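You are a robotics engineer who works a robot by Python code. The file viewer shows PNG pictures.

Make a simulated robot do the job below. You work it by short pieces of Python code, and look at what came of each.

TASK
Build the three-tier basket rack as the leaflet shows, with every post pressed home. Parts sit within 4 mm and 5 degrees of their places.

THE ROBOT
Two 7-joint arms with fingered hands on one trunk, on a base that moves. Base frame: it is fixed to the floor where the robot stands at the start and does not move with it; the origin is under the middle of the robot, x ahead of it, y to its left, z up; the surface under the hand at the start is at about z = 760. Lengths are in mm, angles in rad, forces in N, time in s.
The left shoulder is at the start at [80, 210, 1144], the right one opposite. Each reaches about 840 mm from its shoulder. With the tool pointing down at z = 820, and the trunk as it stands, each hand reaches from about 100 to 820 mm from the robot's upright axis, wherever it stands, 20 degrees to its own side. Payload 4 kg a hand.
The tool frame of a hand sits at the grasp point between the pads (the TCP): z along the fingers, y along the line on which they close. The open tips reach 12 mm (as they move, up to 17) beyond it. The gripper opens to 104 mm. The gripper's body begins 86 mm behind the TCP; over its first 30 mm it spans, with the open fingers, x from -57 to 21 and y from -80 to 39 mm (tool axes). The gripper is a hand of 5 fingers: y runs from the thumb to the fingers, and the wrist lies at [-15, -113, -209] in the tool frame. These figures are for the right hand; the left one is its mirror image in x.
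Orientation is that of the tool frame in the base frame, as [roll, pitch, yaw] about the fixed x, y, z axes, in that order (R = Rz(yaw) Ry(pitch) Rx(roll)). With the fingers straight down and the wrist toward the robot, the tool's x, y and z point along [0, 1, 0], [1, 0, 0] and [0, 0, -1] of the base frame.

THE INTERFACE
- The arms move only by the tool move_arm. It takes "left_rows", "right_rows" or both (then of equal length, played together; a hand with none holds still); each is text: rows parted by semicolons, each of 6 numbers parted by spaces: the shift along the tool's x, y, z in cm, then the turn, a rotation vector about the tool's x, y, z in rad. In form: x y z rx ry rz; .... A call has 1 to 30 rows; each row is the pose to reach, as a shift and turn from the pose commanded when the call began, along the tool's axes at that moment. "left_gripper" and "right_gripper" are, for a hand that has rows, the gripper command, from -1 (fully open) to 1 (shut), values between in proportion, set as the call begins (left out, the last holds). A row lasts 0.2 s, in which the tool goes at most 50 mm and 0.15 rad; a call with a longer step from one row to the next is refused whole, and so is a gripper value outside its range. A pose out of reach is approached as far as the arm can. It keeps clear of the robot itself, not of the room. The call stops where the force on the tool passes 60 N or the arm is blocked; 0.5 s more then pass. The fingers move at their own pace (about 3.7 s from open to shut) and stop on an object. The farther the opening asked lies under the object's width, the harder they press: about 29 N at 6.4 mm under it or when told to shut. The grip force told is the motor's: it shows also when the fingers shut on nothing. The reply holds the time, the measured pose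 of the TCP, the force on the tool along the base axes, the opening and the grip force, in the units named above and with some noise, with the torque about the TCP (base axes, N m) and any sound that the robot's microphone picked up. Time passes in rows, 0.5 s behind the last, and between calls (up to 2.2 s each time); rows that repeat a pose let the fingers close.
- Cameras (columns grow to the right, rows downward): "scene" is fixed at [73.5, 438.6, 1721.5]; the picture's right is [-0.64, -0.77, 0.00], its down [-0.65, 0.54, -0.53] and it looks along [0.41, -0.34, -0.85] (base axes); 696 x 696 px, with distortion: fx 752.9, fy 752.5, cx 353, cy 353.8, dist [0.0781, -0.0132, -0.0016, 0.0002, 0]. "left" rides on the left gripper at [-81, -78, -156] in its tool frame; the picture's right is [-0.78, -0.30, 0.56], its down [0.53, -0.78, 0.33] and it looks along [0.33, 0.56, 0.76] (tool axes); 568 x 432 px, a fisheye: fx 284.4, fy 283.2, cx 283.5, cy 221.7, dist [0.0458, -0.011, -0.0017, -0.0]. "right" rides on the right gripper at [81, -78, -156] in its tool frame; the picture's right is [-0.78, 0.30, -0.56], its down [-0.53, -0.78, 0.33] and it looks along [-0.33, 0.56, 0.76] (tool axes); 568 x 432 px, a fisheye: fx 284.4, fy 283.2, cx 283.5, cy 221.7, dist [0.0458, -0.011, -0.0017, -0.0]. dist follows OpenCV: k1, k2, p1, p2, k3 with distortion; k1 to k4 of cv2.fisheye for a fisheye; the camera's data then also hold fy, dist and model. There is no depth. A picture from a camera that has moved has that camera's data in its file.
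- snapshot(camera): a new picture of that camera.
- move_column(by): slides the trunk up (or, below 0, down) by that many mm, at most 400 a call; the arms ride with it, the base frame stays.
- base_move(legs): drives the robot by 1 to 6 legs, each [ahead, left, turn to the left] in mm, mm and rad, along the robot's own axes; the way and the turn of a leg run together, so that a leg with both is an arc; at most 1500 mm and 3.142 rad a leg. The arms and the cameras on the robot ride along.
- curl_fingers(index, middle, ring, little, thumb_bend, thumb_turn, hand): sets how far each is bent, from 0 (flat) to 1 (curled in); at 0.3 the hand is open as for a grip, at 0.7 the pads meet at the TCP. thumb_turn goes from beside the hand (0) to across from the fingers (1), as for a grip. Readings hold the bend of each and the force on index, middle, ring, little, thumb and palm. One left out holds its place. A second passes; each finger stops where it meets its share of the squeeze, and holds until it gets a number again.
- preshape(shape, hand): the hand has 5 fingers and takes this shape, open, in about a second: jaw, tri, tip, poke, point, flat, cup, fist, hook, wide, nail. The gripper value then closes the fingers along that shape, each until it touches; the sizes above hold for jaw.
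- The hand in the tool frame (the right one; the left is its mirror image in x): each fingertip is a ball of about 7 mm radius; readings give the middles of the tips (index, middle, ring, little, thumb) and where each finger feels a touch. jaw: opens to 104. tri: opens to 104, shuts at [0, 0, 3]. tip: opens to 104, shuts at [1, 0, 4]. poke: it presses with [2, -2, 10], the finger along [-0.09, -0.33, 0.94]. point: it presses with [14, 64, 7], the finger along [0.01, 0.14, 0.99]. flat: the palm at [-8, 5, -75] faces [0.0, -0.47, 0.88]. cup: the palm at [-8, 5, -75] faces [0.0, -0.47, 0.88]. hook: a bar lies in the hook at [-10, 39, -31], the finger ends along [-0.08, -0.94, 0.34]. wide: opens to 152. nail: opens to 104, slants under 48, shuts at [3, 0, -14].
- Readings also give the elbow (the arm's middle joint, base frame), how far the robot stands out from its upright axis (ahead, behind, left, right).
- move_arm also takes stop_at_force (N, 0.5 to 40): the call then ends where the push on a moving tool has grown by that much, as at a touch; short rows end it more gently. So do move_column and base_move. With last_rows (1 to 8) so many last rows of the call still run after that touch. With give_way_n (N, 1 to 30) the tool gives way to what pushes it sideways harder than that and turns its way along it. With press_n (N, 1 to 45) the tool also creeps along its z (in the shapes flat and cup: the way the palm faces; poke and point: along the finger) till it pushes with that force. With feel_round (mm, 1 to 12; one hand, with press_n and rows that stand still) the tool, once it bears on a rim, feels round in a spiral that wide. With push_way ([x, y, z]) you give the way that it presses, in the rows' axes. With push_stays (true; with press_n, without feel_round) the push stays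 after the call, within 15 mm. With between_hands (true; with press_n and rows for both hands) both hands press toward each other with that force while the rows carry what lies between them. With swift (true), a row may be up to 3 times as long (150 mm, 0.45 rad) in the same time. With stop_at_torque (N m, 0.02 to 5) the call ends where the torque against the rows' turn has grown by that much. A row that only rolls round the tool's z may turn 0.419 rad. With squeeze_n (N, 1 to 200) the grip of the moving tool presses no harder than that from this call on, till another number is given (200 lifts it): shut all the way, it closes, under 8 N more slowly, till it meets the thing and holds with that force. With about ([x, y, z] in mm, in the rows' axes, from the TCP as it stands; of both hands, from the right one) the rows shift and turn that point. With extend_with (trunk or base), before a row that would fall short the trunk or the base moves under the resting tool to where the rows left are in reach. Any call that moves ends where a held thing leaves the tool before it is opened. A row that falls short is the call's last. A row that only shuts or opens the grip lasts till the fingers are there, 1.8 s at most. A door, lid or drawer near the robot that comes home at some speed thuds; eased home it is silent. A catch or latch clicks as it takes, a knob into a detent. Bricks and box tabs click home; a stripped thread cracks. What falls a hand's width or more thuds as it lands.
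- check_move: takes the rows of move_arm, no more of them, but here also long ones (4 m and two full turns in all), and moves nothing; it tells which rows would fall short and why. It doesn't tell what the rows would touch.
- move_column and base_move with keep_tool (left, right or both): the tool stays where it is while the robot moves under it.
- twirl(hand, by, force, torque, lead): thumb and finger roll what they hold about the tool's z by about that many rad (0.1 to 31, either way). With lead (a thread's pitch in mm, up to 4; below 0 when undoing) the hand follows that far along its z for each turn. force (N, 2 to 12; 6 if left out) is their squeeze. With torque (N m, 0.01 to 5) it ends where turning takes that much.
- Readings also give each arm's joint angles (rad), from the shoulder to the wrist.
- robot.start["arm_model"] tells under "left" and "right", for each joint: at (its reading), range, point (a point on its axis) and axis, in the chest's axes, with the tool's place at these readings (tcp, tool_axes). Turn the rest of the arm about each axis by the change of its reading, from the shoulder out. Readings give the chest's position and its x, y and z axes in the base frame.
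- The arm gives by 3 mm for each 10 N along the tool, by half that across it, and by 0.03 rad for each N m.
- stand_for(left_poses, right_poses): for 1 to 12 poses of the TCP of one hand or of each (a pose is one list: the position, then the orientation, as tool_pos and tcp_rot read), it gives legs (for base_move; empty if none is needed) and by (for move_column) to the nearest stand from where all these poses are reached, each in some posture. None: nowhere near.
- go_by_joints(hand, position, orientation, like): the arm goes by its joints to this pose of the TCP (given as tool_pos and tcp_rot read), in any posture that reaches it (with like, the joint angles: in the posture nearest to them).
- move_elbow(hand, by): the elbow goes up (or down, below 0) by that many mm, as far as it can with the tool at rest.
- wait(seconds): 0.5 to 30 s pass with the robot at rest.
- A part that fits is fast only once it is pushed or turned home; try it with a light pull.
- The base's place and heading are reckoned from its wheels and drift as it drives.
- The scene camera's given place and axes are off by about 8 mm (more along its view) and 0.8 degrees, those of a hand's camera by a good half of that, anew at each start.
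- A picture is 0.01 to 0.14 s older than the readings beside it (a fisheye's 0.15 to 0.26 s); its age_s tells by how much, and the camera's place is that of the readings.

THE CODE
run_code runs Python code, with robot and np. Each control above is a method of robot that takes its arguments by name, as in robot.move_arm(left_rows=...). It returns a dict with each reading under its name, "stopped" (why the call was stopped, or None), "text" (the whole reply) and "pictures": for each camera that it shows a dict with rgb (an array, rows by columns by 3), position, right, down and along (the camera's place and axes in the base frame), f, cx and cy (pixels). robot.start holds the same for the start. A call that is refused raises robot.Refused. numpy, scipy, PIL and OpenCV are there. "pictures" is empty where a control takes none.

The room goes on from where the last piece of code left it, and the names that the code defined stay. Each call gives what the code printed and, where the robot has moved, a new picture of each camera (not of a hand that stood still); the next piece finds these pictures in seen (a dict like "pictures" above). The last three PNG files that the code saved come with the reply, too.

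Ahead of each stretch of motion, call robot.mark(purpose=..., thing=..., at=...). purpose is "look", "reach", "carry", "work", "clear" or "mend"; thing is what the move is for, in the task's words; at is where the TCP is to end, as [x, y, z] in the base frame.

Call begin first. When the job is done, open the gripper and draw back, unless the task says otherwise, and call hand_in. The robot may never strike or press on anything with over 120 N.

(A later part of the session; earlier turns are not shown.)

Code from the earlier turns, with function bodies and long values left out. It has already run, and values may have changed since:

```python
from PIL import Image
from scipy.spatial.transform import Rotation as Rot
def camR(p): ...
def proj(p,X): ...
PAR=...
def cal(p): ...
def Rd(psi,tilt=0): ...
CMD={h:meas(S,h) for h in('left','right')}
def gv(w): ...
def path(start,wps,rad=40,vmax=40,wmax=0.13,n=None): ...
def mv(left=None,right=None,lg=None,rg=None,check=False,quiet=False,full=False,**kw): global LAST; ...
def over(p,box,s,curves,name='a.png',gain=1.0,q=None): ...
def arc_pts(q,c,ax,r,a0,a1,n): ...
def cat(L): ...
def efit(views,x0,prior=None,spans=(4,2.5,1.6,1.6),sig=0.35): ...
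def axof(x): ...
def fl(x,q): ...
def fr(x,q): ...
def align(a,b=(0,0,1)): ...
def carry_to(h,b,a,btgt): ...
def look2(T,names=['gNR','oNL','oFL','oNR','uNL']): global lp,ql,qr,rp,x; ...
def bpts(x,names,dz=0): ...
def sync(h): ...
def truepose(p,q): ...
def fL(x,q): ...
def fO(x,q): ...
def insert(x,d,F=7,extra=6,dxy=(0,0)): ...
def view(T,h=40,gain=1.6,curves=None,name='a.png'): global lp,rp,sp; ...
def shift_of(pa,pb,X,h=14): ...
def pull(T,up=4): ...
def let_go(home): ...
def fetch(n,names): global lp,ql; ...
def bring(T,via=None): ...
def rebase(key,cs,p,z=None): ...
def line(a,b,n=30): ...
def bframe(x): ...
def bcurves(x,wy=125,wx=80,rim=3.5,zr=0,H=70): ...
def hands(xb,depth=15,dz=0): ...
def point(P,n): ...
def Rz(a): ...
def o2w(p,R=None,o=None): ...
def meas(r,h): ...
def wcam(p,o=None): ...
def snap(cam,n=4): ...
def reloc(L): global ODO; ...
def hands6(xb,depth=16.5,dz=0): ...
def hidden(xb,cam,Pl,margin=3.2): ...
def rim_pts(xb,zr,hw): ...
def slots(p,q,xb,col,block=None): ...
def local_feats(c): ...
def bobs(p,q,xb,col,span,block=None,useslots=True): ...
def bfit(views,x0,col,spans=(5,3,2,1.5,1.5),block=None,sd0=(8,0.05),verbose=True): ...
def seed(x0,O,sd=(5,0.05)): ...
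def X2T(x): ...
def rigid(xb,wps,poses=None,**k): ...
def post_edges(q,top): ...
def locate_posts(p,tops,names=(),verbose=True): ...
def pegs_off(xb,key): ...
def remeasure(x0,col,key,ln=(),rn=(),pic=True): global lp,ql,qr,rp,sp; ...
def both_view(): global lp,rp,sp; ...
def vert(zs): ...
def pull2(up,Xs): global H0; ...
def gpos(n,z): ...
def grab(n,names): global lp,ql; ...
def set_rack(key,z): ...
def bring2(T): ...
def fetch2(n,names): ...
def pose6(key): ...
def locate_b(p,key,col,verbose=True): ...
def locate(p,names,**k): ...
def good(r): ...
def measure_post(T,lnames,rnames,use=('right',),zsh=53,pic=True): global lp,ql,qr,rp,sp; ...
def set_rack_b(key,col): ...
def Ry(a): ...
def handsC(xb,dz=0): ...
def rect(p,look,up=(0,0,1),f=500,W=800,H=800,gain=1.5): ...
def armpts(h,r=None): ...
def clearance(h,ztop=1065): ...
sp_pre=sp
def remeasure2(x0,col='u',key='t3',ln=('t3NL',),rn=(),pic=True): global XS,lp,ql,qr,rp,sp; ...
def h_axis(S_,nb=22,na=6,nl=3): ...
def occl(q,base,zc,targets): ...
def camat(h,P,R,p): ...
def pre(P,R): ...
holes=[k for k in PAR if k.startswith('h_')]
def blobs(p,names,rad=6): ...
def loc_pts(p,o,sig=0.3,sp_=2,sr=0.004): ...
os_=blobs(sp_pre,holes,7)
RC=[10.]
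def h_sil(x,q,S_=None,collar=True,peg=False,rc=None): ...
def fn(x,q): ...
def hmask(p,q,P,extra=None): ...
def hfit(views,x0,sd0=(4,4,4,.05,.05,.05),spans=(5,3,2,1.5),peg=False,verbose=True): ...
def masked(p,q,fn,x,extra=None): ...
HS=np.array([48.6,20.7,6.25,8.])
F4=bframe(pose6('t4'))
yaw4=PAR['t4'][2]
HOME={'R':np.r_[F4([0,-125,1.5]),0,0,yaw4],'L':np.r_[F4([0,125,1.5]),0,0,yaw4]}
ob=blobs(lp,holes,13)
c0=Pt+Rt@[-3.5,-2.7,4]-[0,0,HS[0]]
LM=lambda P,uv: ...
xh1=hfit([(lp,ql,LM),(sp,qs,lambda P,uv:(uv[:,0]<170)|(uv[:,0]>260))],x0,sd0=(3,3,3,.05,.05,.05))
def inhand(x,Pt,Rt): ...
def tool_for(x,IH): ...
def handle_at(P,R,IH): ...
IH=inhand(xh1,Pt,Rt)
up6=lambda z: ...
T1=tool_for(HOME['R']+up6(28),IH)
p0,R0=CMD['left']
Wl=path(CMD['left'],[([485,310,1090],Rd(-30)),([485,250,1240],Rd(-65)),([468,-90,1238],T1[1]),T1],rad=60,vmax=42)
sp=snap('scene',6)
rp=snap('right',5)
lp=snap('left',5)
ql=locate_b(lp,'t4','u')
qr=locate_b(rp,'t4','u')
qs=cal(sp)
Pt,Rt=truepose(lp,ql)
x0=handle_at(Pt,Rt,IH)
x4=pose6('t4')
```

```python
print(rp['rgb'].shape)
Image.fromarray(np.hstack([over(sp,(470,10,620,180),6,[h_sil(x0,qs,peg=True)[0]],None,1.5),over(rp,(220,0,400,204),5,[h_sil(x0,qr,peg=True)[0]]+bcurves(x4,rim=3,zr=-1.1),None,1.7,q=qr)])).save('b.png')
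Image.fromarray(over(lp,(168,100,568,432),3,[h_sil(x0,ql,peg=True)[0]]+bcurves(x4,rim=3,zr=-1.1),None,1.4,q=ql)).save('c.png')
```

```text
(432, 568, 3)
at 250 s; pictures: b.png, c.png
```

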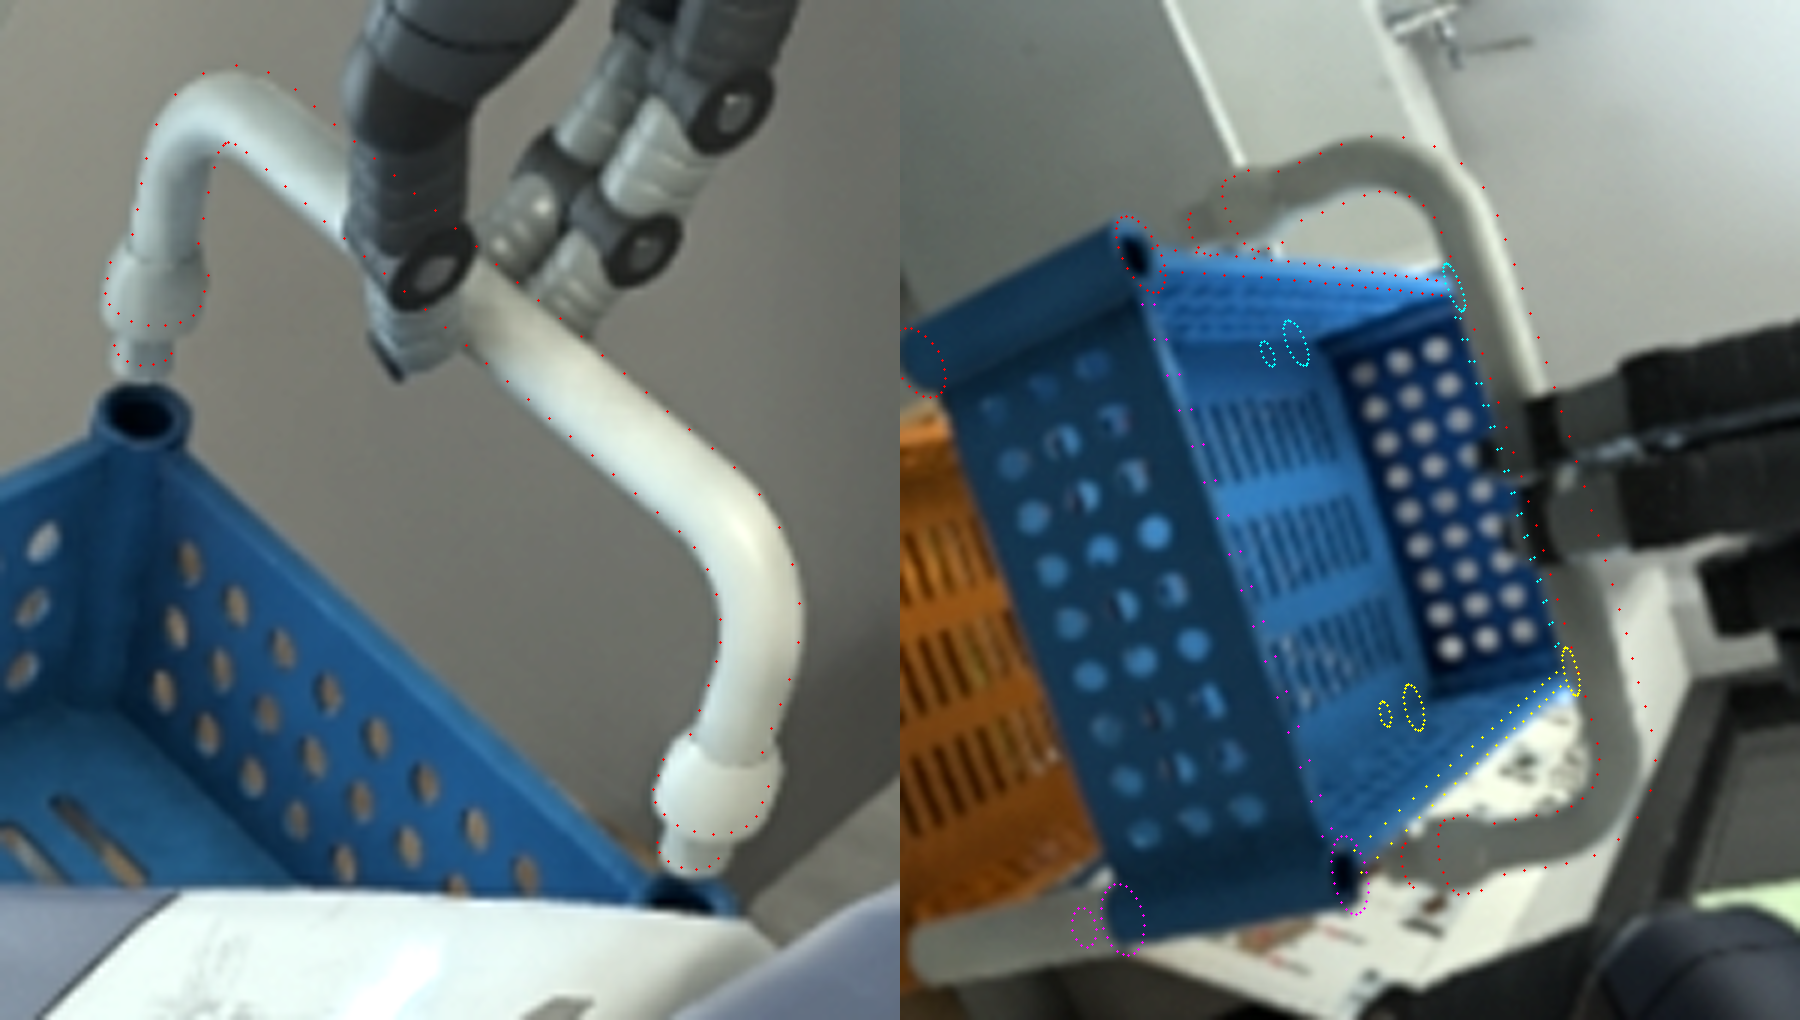

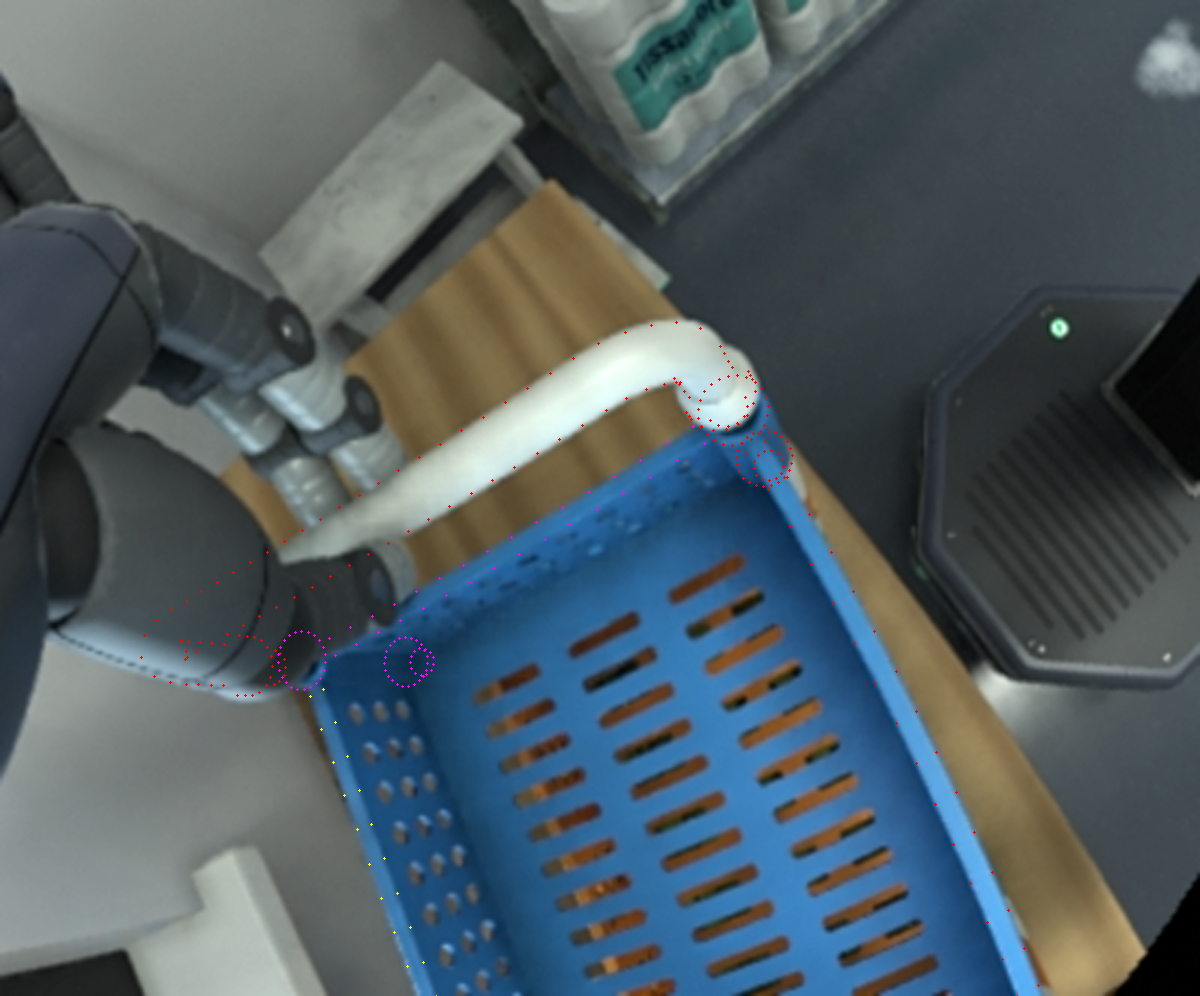

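```python
def cam_from_b(p,xf,key='t4'):
    c,R=X2T(xf); c1,R1=X2T(pose6(key)); q=dict(cal(p)); dR=R1@R.T; M=dR@camR(q)
    q['position']=c1+dR@(q['position']-c); q['right'],q['down'],q['along']=M.T; return q
xr=x4.copy()
for i in range(3): xr=bfit([(rp,cal(rp))],xr,'u')
qr=cam_from_b(rp,xr)
def hloc(x0,lo=22,hi=200):
    c,R=X2T(x0); return lambda P,uv:(abs((P-c)@R[:,0])>lo)&(abs((P-c)@R[:,0])<hi)
def hoff(x,side):
    d=bframe(x)([[-80,0,-12.5],[80,0,-12.5]])-bframe(HOME[side])([[-80,0,0],[80,0,0]]); print('  pegs - sockets near',d[0].round(1),'far',d[1].round(1)); return d
xa=hfit([(lp,ql,LM),(sp,qs,hloc(x0,30))],x0); hoff(xa,'R')
xb_=hfit([(rp,qr,hloc(x0)),(sp,qs,hloc(x0,30))],xa); hoff(xb_,'R')
xc=hfit([(lp,ql,LM),(rp,qr,hloc(x0)),(sp,qs,hloc(x0,30))],xa); hoff(xc,'R')
Image.fromarray(np.hstack([over(sp,(470,10,620,180),6,[h_sil(xc,qs,peg=True)[0]]+bcurves(x4,rim=3,zr=-1.1),None,1.5),over(rp,(220,0,400,204),5,[h_sil(xc,qr,peg=True)[0]]+bcurves(x4,rim=3,zr=-1.1),None,1.7,q=qr)])).save('b.png')
```

```text
u ['right'] [ 480.73  -37.23 1131.33] mrad [ -27.56    2.35 -125.4 ] sd [0.13 0.41 0.17 0.88 1.34 1.27] n 193 med 0.34 in 0.80
u ['right'] [ 480.75  -37.23 1131.31] mrad [ -27.65    1.94 -125.4 ] sd [0.13 0.41 0.17 0.86 1.36 1.28] n 195 med 0.32 in 0.79
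u ['right'] [ 480.75  -37.32 1131.33] mrad [ -27.51    2.13 -125.52] sd [0.13 0.41 0.17 0.87 1.36 1.31] n 195 med 0.32 in 0.82
['left', 'scene'] [ 464.26 -153.92 1160.54] mrad [  22.54    3.3  -131.6 ] sd [0.09 0.16 0.17 3.25 2.36 1.45] med 0.28 in 0.91 n 138
  pegs - sockets near [ 0.2  3.3 13.7] far [ 0.2  3.5 13. ]
['right', 'scene'] [ 464.37 -154.25 1159.54] mrad [  37.44    4.39 -132.88] sd [0.08 0.17 0.08 4.27 1.36 1.43] med 0.28 in 0.86 n 180
  pegs - sockets near [ 0.3  3.2 12.9] far [ 0.3  3.3 11.8]
['left', 'right', 'scene'] [ 464.32 -154.33 1159.61] mrad [  27.51    6.59 -133.52] sd [0.07 0.12 0.08 2.75 1.35 1.2 ] med 0.32 in 0.86 n 227
  pegs - sockets near [ 0.2  3.1 13.1] far [ 0.2  3.  11.7]
at 250 s; pictures: b.png
```

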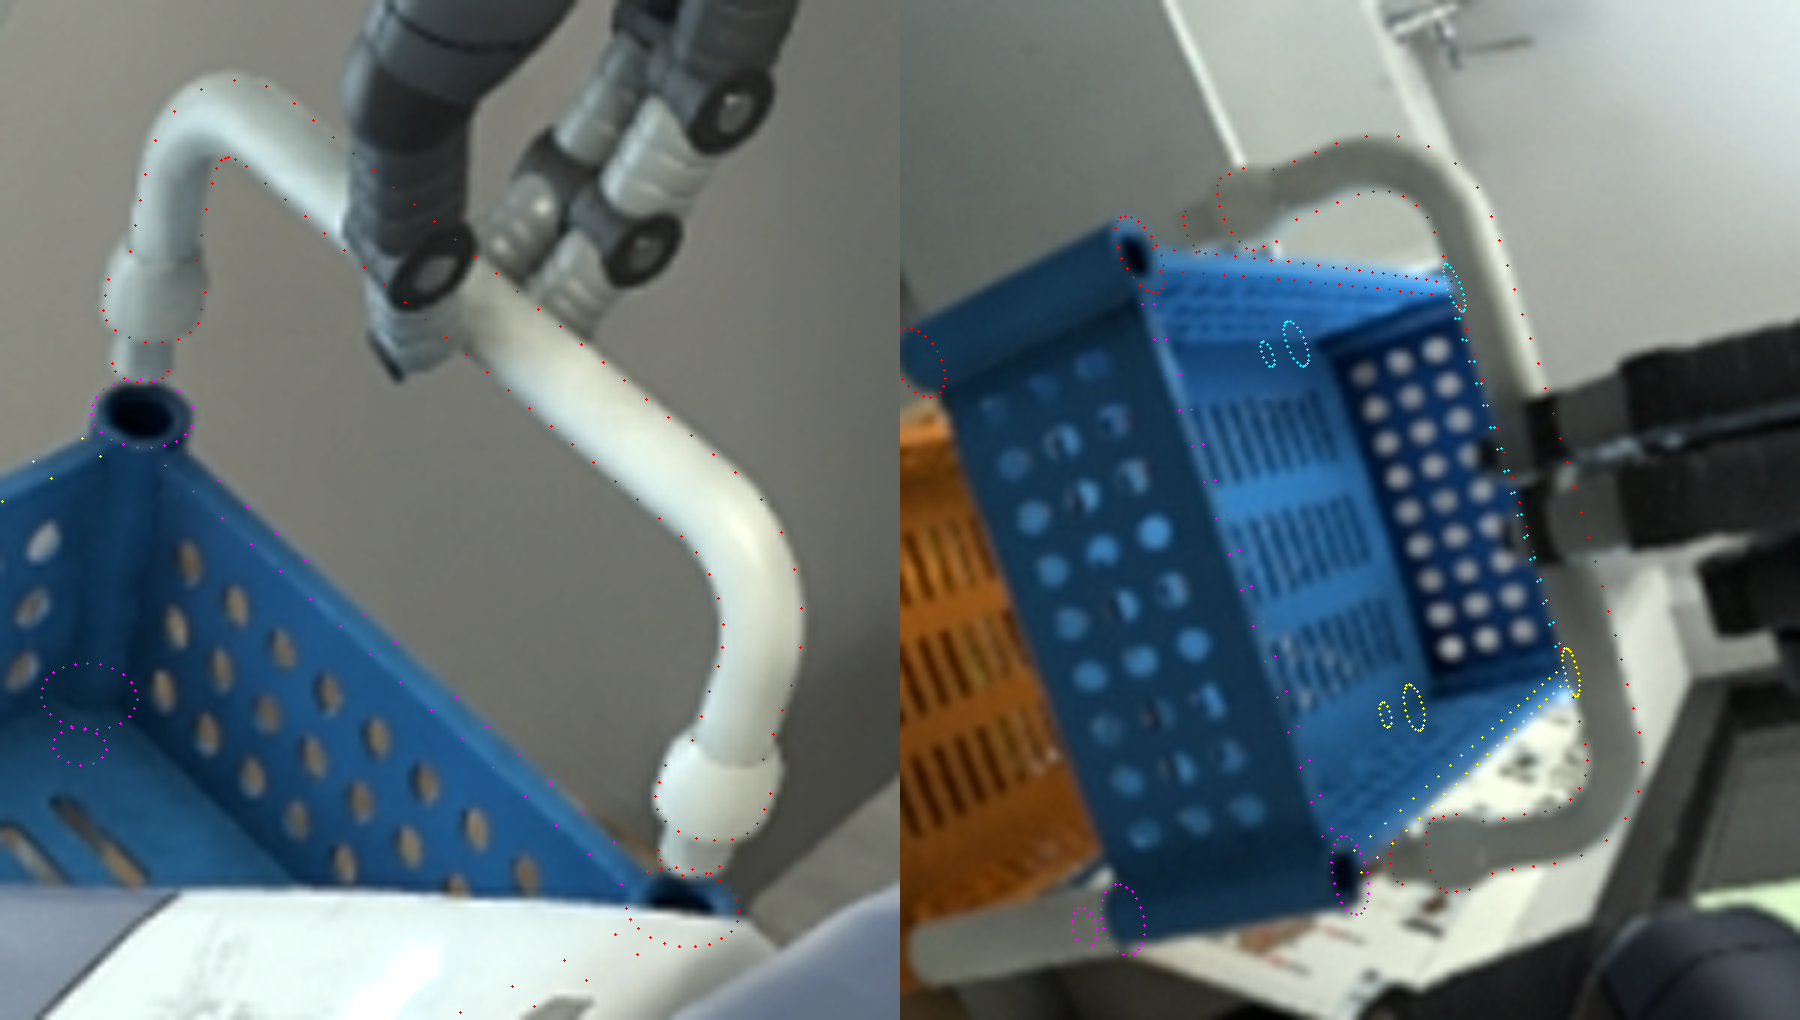

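```python
def hblock(x,px=9):
    c,R=X2T(x); A=c+h_axis(HS,60,12,10)[0]@R.T; A=np.vstack([A]+[c+line([s*80,0,-12],[s*80,0,12],8)@R.T for s in(1,-1)]+[c+line([s,t,45],[s,t*3,130],20)@R.T for s in(-10,0,10) for t in(-10,10)])
    def b(P,q):
        return np.linalg.norm(proj(q,P)[:,None]-proj(q,A)[None],axis=2).min(1)<px
    return b
def hmeasure(side,x0=None,use_scene=True):
    global sp,rp,lp,ql,qr,qs,xr,Pt,Rt
    sp=snap('scene',6); rp=snap('right',6); lp=snap('left',5); qs=cal(sp)
    xg=handle_at(*lp['tcp'],IH)
    ql=locate_b(lp,'t4','u'); Pt,Rt=truepose(lp,ql); x0=handle_at(Pt,Rt,IH) if x0 is None else x0; print('by the hand'); hoff(x0,side)
    xr=pose6('t4')
    for i in range(2): xr=bfit([(rp,cal(rp))],xr,'u',block=hblock(x0),sd0=(3,0.01),verbose=i==1)
    qr=cam_from_b(rp,xr)
    Vl,Vr,Vs=(lp,ql,LM),(rp,qr,hloc(x0)),(sp,qs,SM if SM else hloc(x0,30))
    out=[]
    for V in([[Vl,Vs],[Vr,Vs],[Vl,Vr],[Vl,Vr,Vs]] if use_scene else [[Vl,Vr]]):
        x=hfit(V,x0,sd0=(3,3,3,.03,.03,.03),spans=(4,2.5,1.5,1.5)); hoff(x,side); out.append(x)
    return x0,out
SM=None
x0,out=hmeasure('R'); xc=out[-1]
def hpicR(xc):
    Image.fromarray(np.hstack([over(sp,(470,10,620,180),6,[h_sil(xc,qs,peg=True)[0]],None,1.5),over(rp,(220,0,400,204),5,[h_sil(xc,qr,peg=True)[0]]+bcurves(pose6('t4'),rim=3,zr=-1.1),None,1.7,q=qr)])).save('b.png')
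hpicR(xc)
```

```text
left on basket: shift [-1.86  0.44 -0.77] mrad [-4.29  1.    5.94] n 125 med 0.13
by the hand
  pegs - sockets near [ 1.2  2.6 14.1] far [ 1.1  2.1 14.8]
u ['right'] [ 482.31  -39.   1137.81] mrad [  17.63  -11.06 -141.61] sd [0.12 0.51 0.31 2.61 1.73 1.72] n 106 med 0.23 in 0.88
['left', 'scene'] [ 464.28 -153.92 1160.53] mrad [  22.21    3.39 -131.68] sd [0.09 0.15 0.17 3.16 2.33 1.44] med 0.30 in 0.88 n 139
  pegs - sockets near [ 0.2  3.3 13.7] far [ 0.2  3.5 12.9]
['right', 'scene'] [ 464.2  -153.81 1159.89] mrad [  37.47    7.66 -134.29] sd [0.09 0.17 0.08 4.3  1.36 1.41] med 0.30 in 0.84 n 179
  pegs - sockets near [ 0.1  3.8 13.5] far [ 0.1  3.6 11.9]
['left', 'right'] [ 464.24 -153.77 1159.66] mrad [  25.12   16.64 -128.5 ] sd [0.1  0.27 0.09 4.08 1.87 2.93] med 0.30 in 0.87 n 141
  pegs - sockets near [-0.   3.2 13.9] far [ 0.1  4.  11. ]
['left', 'right', 'scene'] [ 464.25 -154.01 1159.9 ] mrad [  27.24    8.8  -132.9 ] sd [0.07 0.12 0.08 2.9  1.38 1.16] med 0.30 in 0.87 n 226
  pegs - sockets near [ 0.1  3.4 13.6] far [ 0.1  3.4 11.9]
at 250 s; pictures: b.png
```

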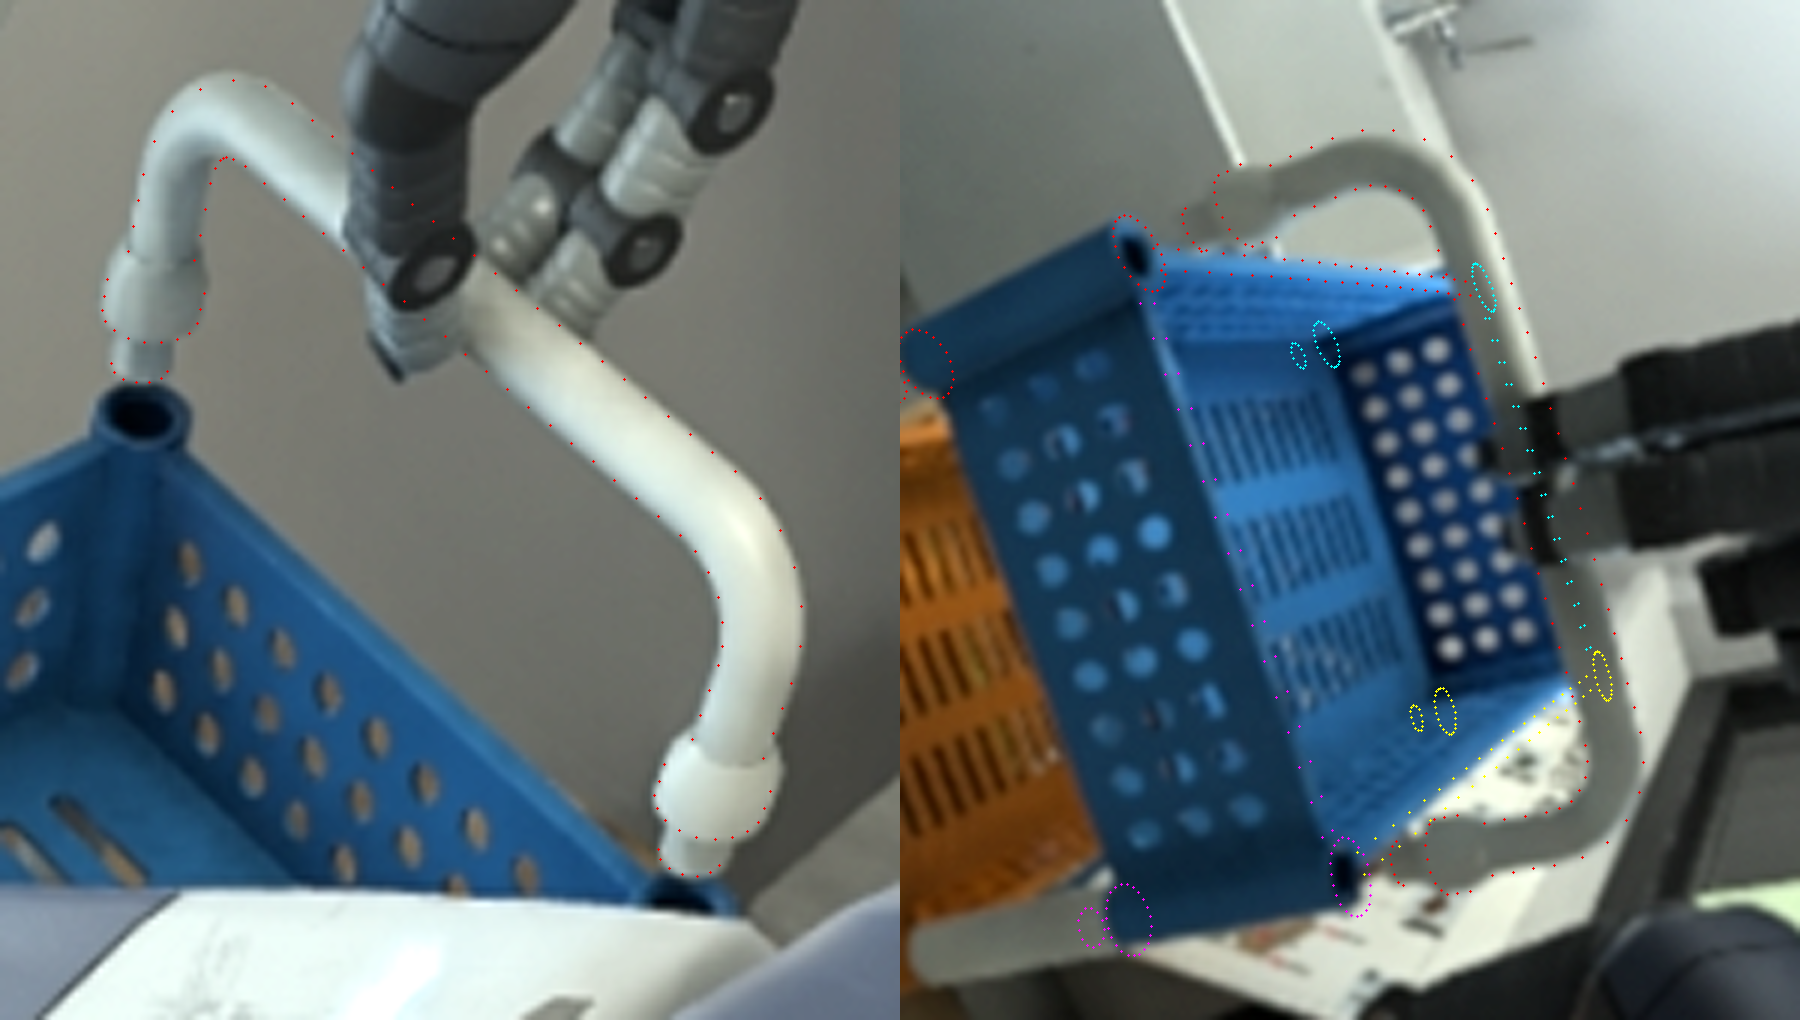

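```python
def f2(x,q): return h_sil(x[:6],q,np.r_[x[6:9],8],rc=x[9])
z0=np.r_[xc,HS[:3],RC[0]]
V=[masked(lp,ql,f2,z0,LM),masked(rp,qr,f2,z0,hloc(xc)),masked(sp,qs,f2,z0,hloc(xc,30))]
z,sd,st=efit(V,z0,prior=lambda x:(x-z0)/[3,3,3,.03,.03,.03,3,3,1,1]); print(z*[1,1,1,1e3,1e3,1e3,1,1,1,1],st); hoff(z[:6],'R')
HS=np.r_[z[6:9],8]; RC[0]=z[9]; xc=z[:6].copy(); IH=inhand(xc,Pt,Rt)
def hmove(xc,tgs):
    c0,R0=X2T(xc); P,Rh=CMD['left']
    return [(c+R@R0.T@(P-c0),R@R0.T@Rh) for c,R in map(X2T,tgs)]
sync('left')
a=hmove(xc,[HOME['R']+up6(16.5)])
r=mv(left=path(CMD['left'],a,vmax=7)+a)
x0,out=hmeasure('R'); xc=out[-1]; hpicR(xc)
```

```text
[ 464.49 -154.99 1158.96    5.88    7.43 -132.39   49.83   20.53    6.51    9.62] (np.float64(0.20951777527743826), np.float64(0.8540772532188842), 233)
  pegs - sockets near [ 0.4  2.1 12.4] far [ 0.4  2.2 11.1]
t 251.5 stopped None
   left_touch : [[-8.8, 3.9, 4.4], [9.4, 4.0, 4.5], None, None, [0.7, -9.6, 4.1]]
   left joints allow a turn about the tool's z of : [1.396, -3.316]
left [ 465.06 -161.83 1203.9 ] err [-1.17 -0.17 -0.49] rot err mrad [-1.41  2.04  1.51] F [0.3, -0.7, 0.3] M [-0.02, 0.0, 0.0] w 7.3 gf 8.7 [3.7, 4.5, 0.0, 0.0, 8.1, 0.1]
left on basket: shift [-0.31  1.66 -0.15] mrad [-1.99  0.05  4.34] n 122 med 0.19
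by the hand
  pegs - sockets near [-0.   0.2  4.5] far [0.  0.5 4.1]
u ['right'] [ 481.03  -34.01 1133.56] mrad [  10.39    1.76 -129.23] sd [0.15 0.32 0.29 2.46 2.44 1.82] n 78 med 0.15 in 0.92
['left', 'scene'] [ 462.88 -156.93 1150.86] mrad [  -5.57   -7.63 -129.91] sd [0.07 0.14 0.14 2.46 1.77 1.16] med 0.11 in 0.94 n 137
  pegs - sockets near [-1.1 -0.2  3. ] far [-1.   0.3  4.3]
['right', 'scene'] [ 463.08 -157.47 1150.88] mrad [ -17.5    -7.48 -130.15] sd [0.08 0.17 0.07 3.98 1.24 1.1 ] med 0.20 in 0.90 n 181
  pegs - sockets near [-0.9 -0.9  3. ] far [-0.8 -0.4  4.4]
['left', 'right'] [ 462.79 -157.76 1151.18] mrad [ -15.85   -7.45 -138.76] sd [0.08 0.24 0.1  3.48 1.83 2.59] med 0.21 in 0.89 n 142
  pegs - sockets near [-1.1 -0.5  3.3] far [-1.2 -1.4  4.7]
['left', 'right', 'scene'] [ 462.95 -157.11 1150.88] mrad [  -8.81   -7.12 -130.43] sd [0.06 0.12 0.07 2.4  1.25 0.95] med 0.20 in 0.91 n 227
  pegs - sockets near [-1.  -0.4  3.1] far [-1.   0.   4.3]
at 252 s; pictures: scene, left, b.png
```

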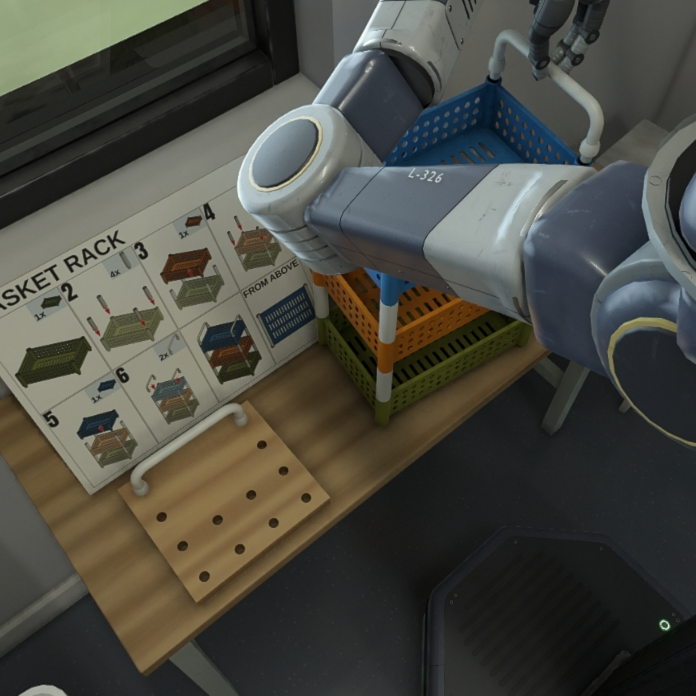

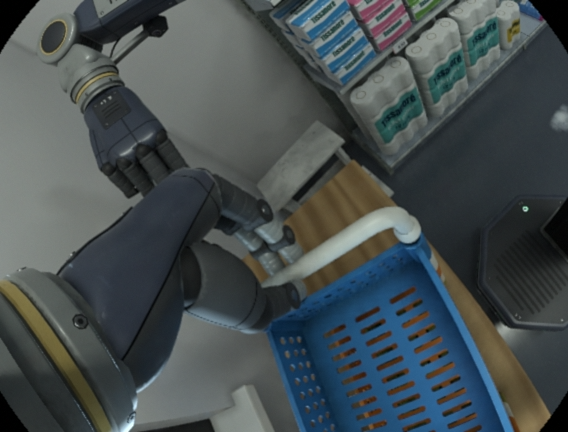

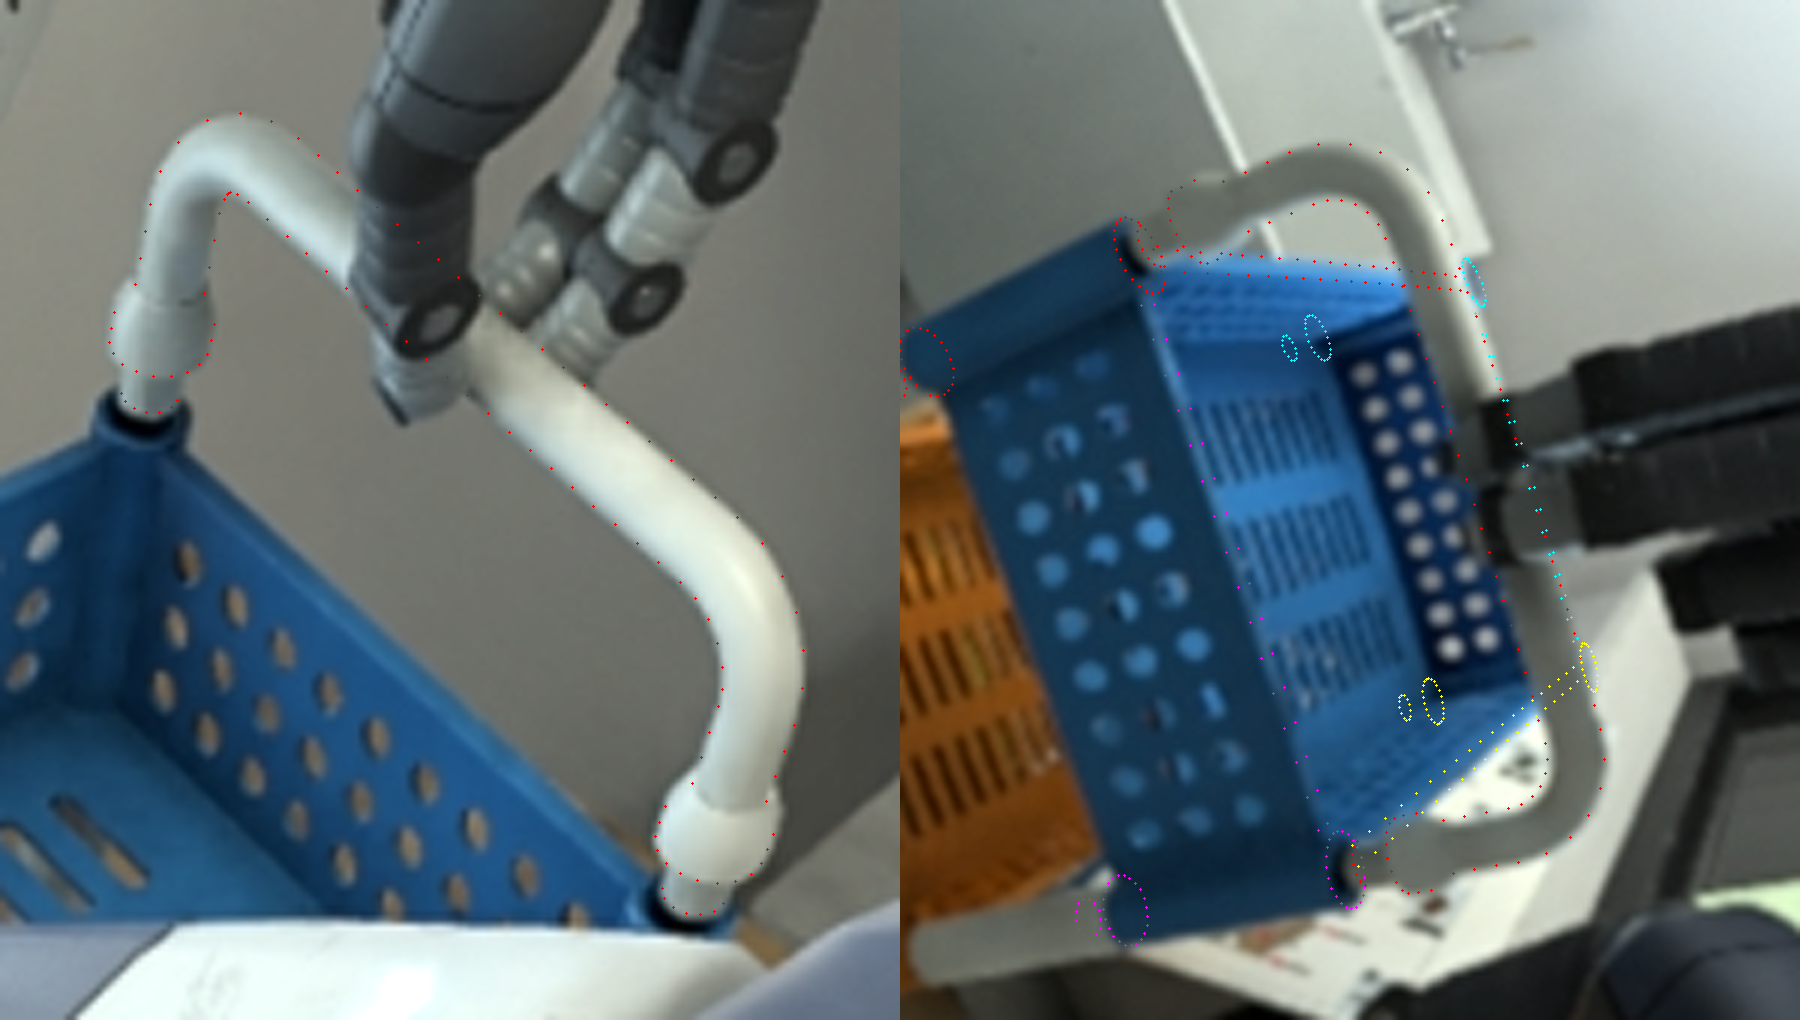

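```python
sync('left')
a=hmove(xc,[HOME['R']+up6(z)+np.r_[-0.2,0,0,0,0,0] for z in np.arange(15,-5.1,-2)])
robot.mark(purpose='work',thing='handle',at=a[-1][0].tolist())
r=mv(left=a,stop_at_force=7,full=True); print(r.get('heard'))
x0,out=hmeasure('R'); xc=out[-1]; hpicR(xc)
```

```text
t 254.7 stopped stopped in row 11 (left hand): the force on the tool changed by as much as was asked; the commanded pose now lies on the row's line, as far along as the tool got
   left_touch : [[-8.7, 4.2, 4.4], [9.8, 3.8, 4.0], None, None, [0.7, -8.6, 3.6]]
   left joints allow a turn about the tool's z of : [1.222, -3.316]
   stopped in row 11 (left hand) : the force on the tool changed by as much as was asked; the commanded pose now lies on the row's line, as far along as the tool got
left [ 466.05 -163.74 1187.5 ] err [-0.22 -1.48  4.84] rot err mrad [-1.49 -1.54  3.59] F [-0.5, -0.2, 1.0] M [0.0, 0.04, 0.01] w 7.9 gf 8.3 [3.8, 4.2, 0.1, 0.0, 8.7, 0.1]
   tips [[-8.8, 9.4, 3.9], [9.5, 8.9, 3.9], [25.0, -4.3, -65.1], [37.7, -6.3, -70.0], [0.4, -15.0, 2.5]] bend [0.68, 0.68, 1.0, 1.0, 0.65, 1.0] q [0.0, 1.145, -1.168, 1.257, 1.381, -1.278, -0.634] elbow [369.7, 211.3, 1329.4] chest [29.8, -26.5, 1458.4]
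None
left on basket: shift [-1.9   0.32 -0.84] mrad [-6.62 -0.26  7.95] n 102 med 0.20
by the hand
  pegs - sockets near [ -0.   -1.7 -12.4] far [  0.   -1.3 -13.2]
u ['right'] [ 480.56  -33.1  1133.45] mrad [  -0.75   -2.03 -129.08] sd [0.12 0.36 0.18 0.88 1.71 1.18] n 132 med 0.27 in 0.77
['left', 'scene'] [ 463.84 -157.3  1134.64] mrad [  27.5    -4.56 -134.48] sd [0.07 0.13 0.15 2.47 1.79 1.24] med 0.20 in 0.93 n 138
  pegs - sockets near [ -0.1   0.2 -12.8] far [ -0.1  -0.  -12.3]
['right', 'scene'] [ 464.21 -158.22 1134.85] mrad [   3.28   -0.34 -135.83] sd [0.08 0.21 0.08 4.84 1.49 1.2 ] med 0.29 in 0.93 n 181
  pegs - sockets near [  0.2  -0.9 -12.4] far [  0.2  -1.4 -12.3]
['left', 'right'] [ 463.77 -158.39 1135.25] mrad [  13.47   -3.32 -146.73] sd [0.09 0.28 0.1  3.84 2.02 3.02] med 0.29 in 0.90 n 143
  pegs - sockets near [ -0.   -0.1 -12.1] far [ -0.4  -2.3 -11.8]
['left', 'right', 'scene'] [ 463.95 -157.48 1134.84] mrad [  22.65   -2.28 -135.79] sd [0.06 0.12 0.08 2.49 1.32 1.  ] med 0.29 in 0.91 n 227
  pegs - sockets near [  0.    0.1 -12.4] far [ -0.1  -0.4 -12.3]
at 255 s; pictures: scene, left, b.png
```

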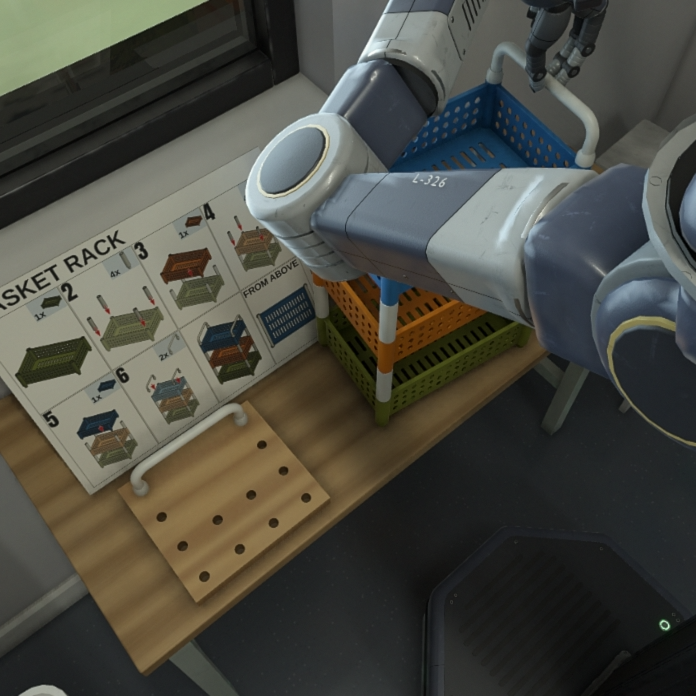

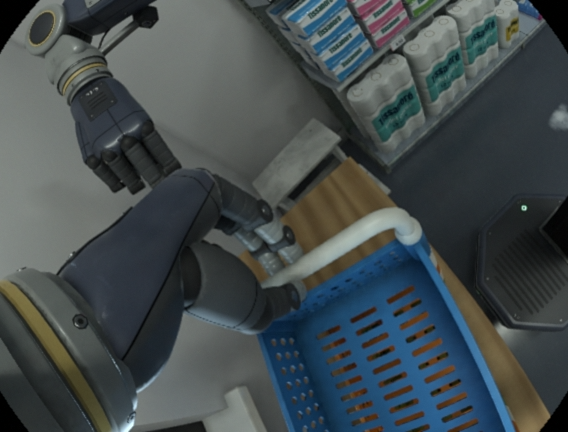

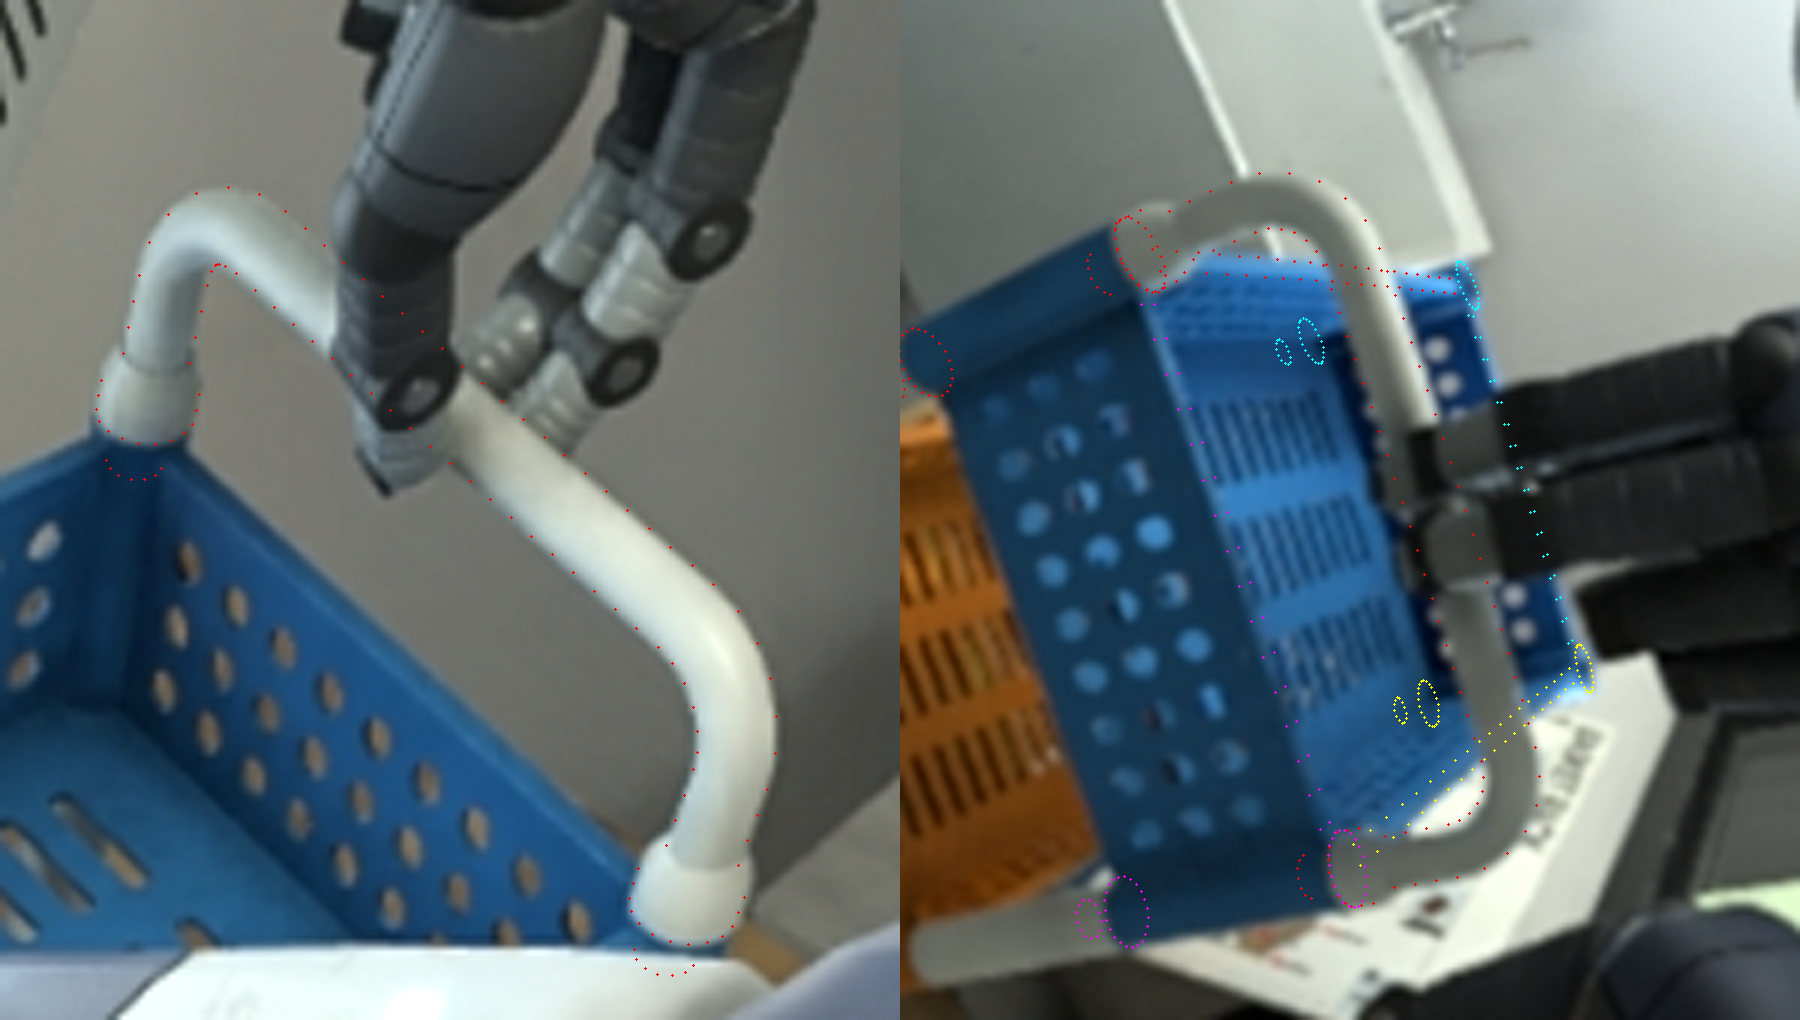

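```python
p0,R0=CMD['left']
robot.mark(purpose='work',thing='handle',at=(p0-[0,0,1]).tolist())
r=mv(left=[(p0+[0,0.8,-z],R0) for z in(0.5,1,2,3,4,5,6,7,8,9)],lg=gv(1),squeeze_n=22,stop_at_force=17,full=True); print(r.get('heard'))
print(r['text'][:600])
x0,out=hmeasure('R',xc); xc=out[-1]; hpicR(xc)
```

```text
t 256.8 stopped None
   left_touch : [[-7.5, 4.7, 2.7], [7.2, 4.1, 3.1], None, None, [-1.1, -9.2, 1.9]]
   left joints allow a turn about the tool's z of : [1.222, -3.316]
left [ 467.36 -163.05 1185.6 ] err [ 1.3  -0.11  7.1 ] rot err mrad [-8.97 -4.53  3.55] F [2.6, 0.9, 12.8] M [0.06, 0.01, 0.01] w 5.8 gf 21.8 [10.5, 12.5, 0.0, 0.0, 24.2, 0.1]
   tips [[-6.9, 7.8, 4.2], [6.6, 7.8, 3.6], [25.2, -3.1, -65.4], [36.6, -5.2, -69.6], [-1.0, -12.7, 1.6]] bend [0.69, 0.69, 1.0, 1.0, 0.64, 1.0] q [0.003, 1.138, -1.166, 1.255, 1.377, -1.271, -0.644] elbow [372.2, 212.5, 1323.6] chest [27.8, -25.5, 1458.3]
None
time: 256.8
left_tool_pos: [467.6, -157.7, 1185.6]
left_tcp_rot: [-3.117, -0.009, -0.13]
left_force: [2.6, 0.9, 12.8]
left_moment: [0.06, 0.01, 0.01]
left_width: 5.8
left_gripper_force: 21.8
left_shape: tri
left_bend: [0.69, 0.69, 1.0, 1.0, 0.64, 1.0]
left_finger forces: [10.5, 12.5, 0.0, 0.0, 24.2, 0.1]
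left_fingertips: [[-6.9, 7.8, 4.2], [6.6, 7.8, 3.6], [25.2, -3.1, -65.4], [36.6, -5.2, -69.6], [-1.0, -12.7, 1.6]]
left_touch: [[-7.5, 4.7, 2.7], [7.2, 4.1, 3.1], -, -, [-1.1, -9.2, 1.9]]
left_joint angles: [0.003, 1.138, -1.166, 1.255, 1.377, -1.271, -0.644]
left_elbow: [372.2, 212.5, 1323.6]
left on basket: shift [-0.4   0.45 -0.19] mrad [-4.65 -0.12  6.06] n 106 med 0.17
by the hand
  pegs - sockets near [  0.    0.1 -12.4] far [ -0.1  -0.4 -12.3]
u ['right'] [ 479.34  -33.22 1133.14] mrad [   0.59   -3.77 -129.15] sd [0.11 0.32 0.16 0.87 1.78 1.13] n 140 med 0.28 in 0.73
['left', 'scene'] [ 463.89 -156.83 1135.3 ] mrad [   6.63   -1.1  -135.27] sd [0.07 0.13 0.16 2.54 1.98 1.17] med 0.19 in 0.94 n 139
  pegs - sockets near [ -0.1   0.5 -12. ] far [ -0.1   0.1 -11.9]
['right', 'scene'] [ 464.3  -158.12 1134.75] mrad [  -6.2     3.74 -134.29] sd [0.08 0.21 0.08 5.02 1.52 1.25] med 0.29 in 0.91 n 182
  pegs - sockets near [  0.2  -1.  -12.2] far [  0.2  -1.3 -12.7]
['left', 'right'] [ 464.18 -157.75 1134.84] mrad [  -0.34    2.9  -143.6 ] sd [0.09 0.27 0.1  3.97 1.96 2.83] med 0.30 in 0.91 n 143
  pegs - sockets near [  0.2   0.1 -12.1] far [  0.   -1.6 -12.6]
['left', 'right', 'scene'] [ 464.15 -157.37 1134.81] mrad [   3.66    2.74 -137.69] sd [0.07 0.14 0.07 2.9  1.34 1.05] med 0.30 in 0.93 n 229
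  pegs - sockets near [  0.1   0.1 -12.1] far [  0.   -0.7 -12.6]
at 257 s; pictures: scene, b.png
```

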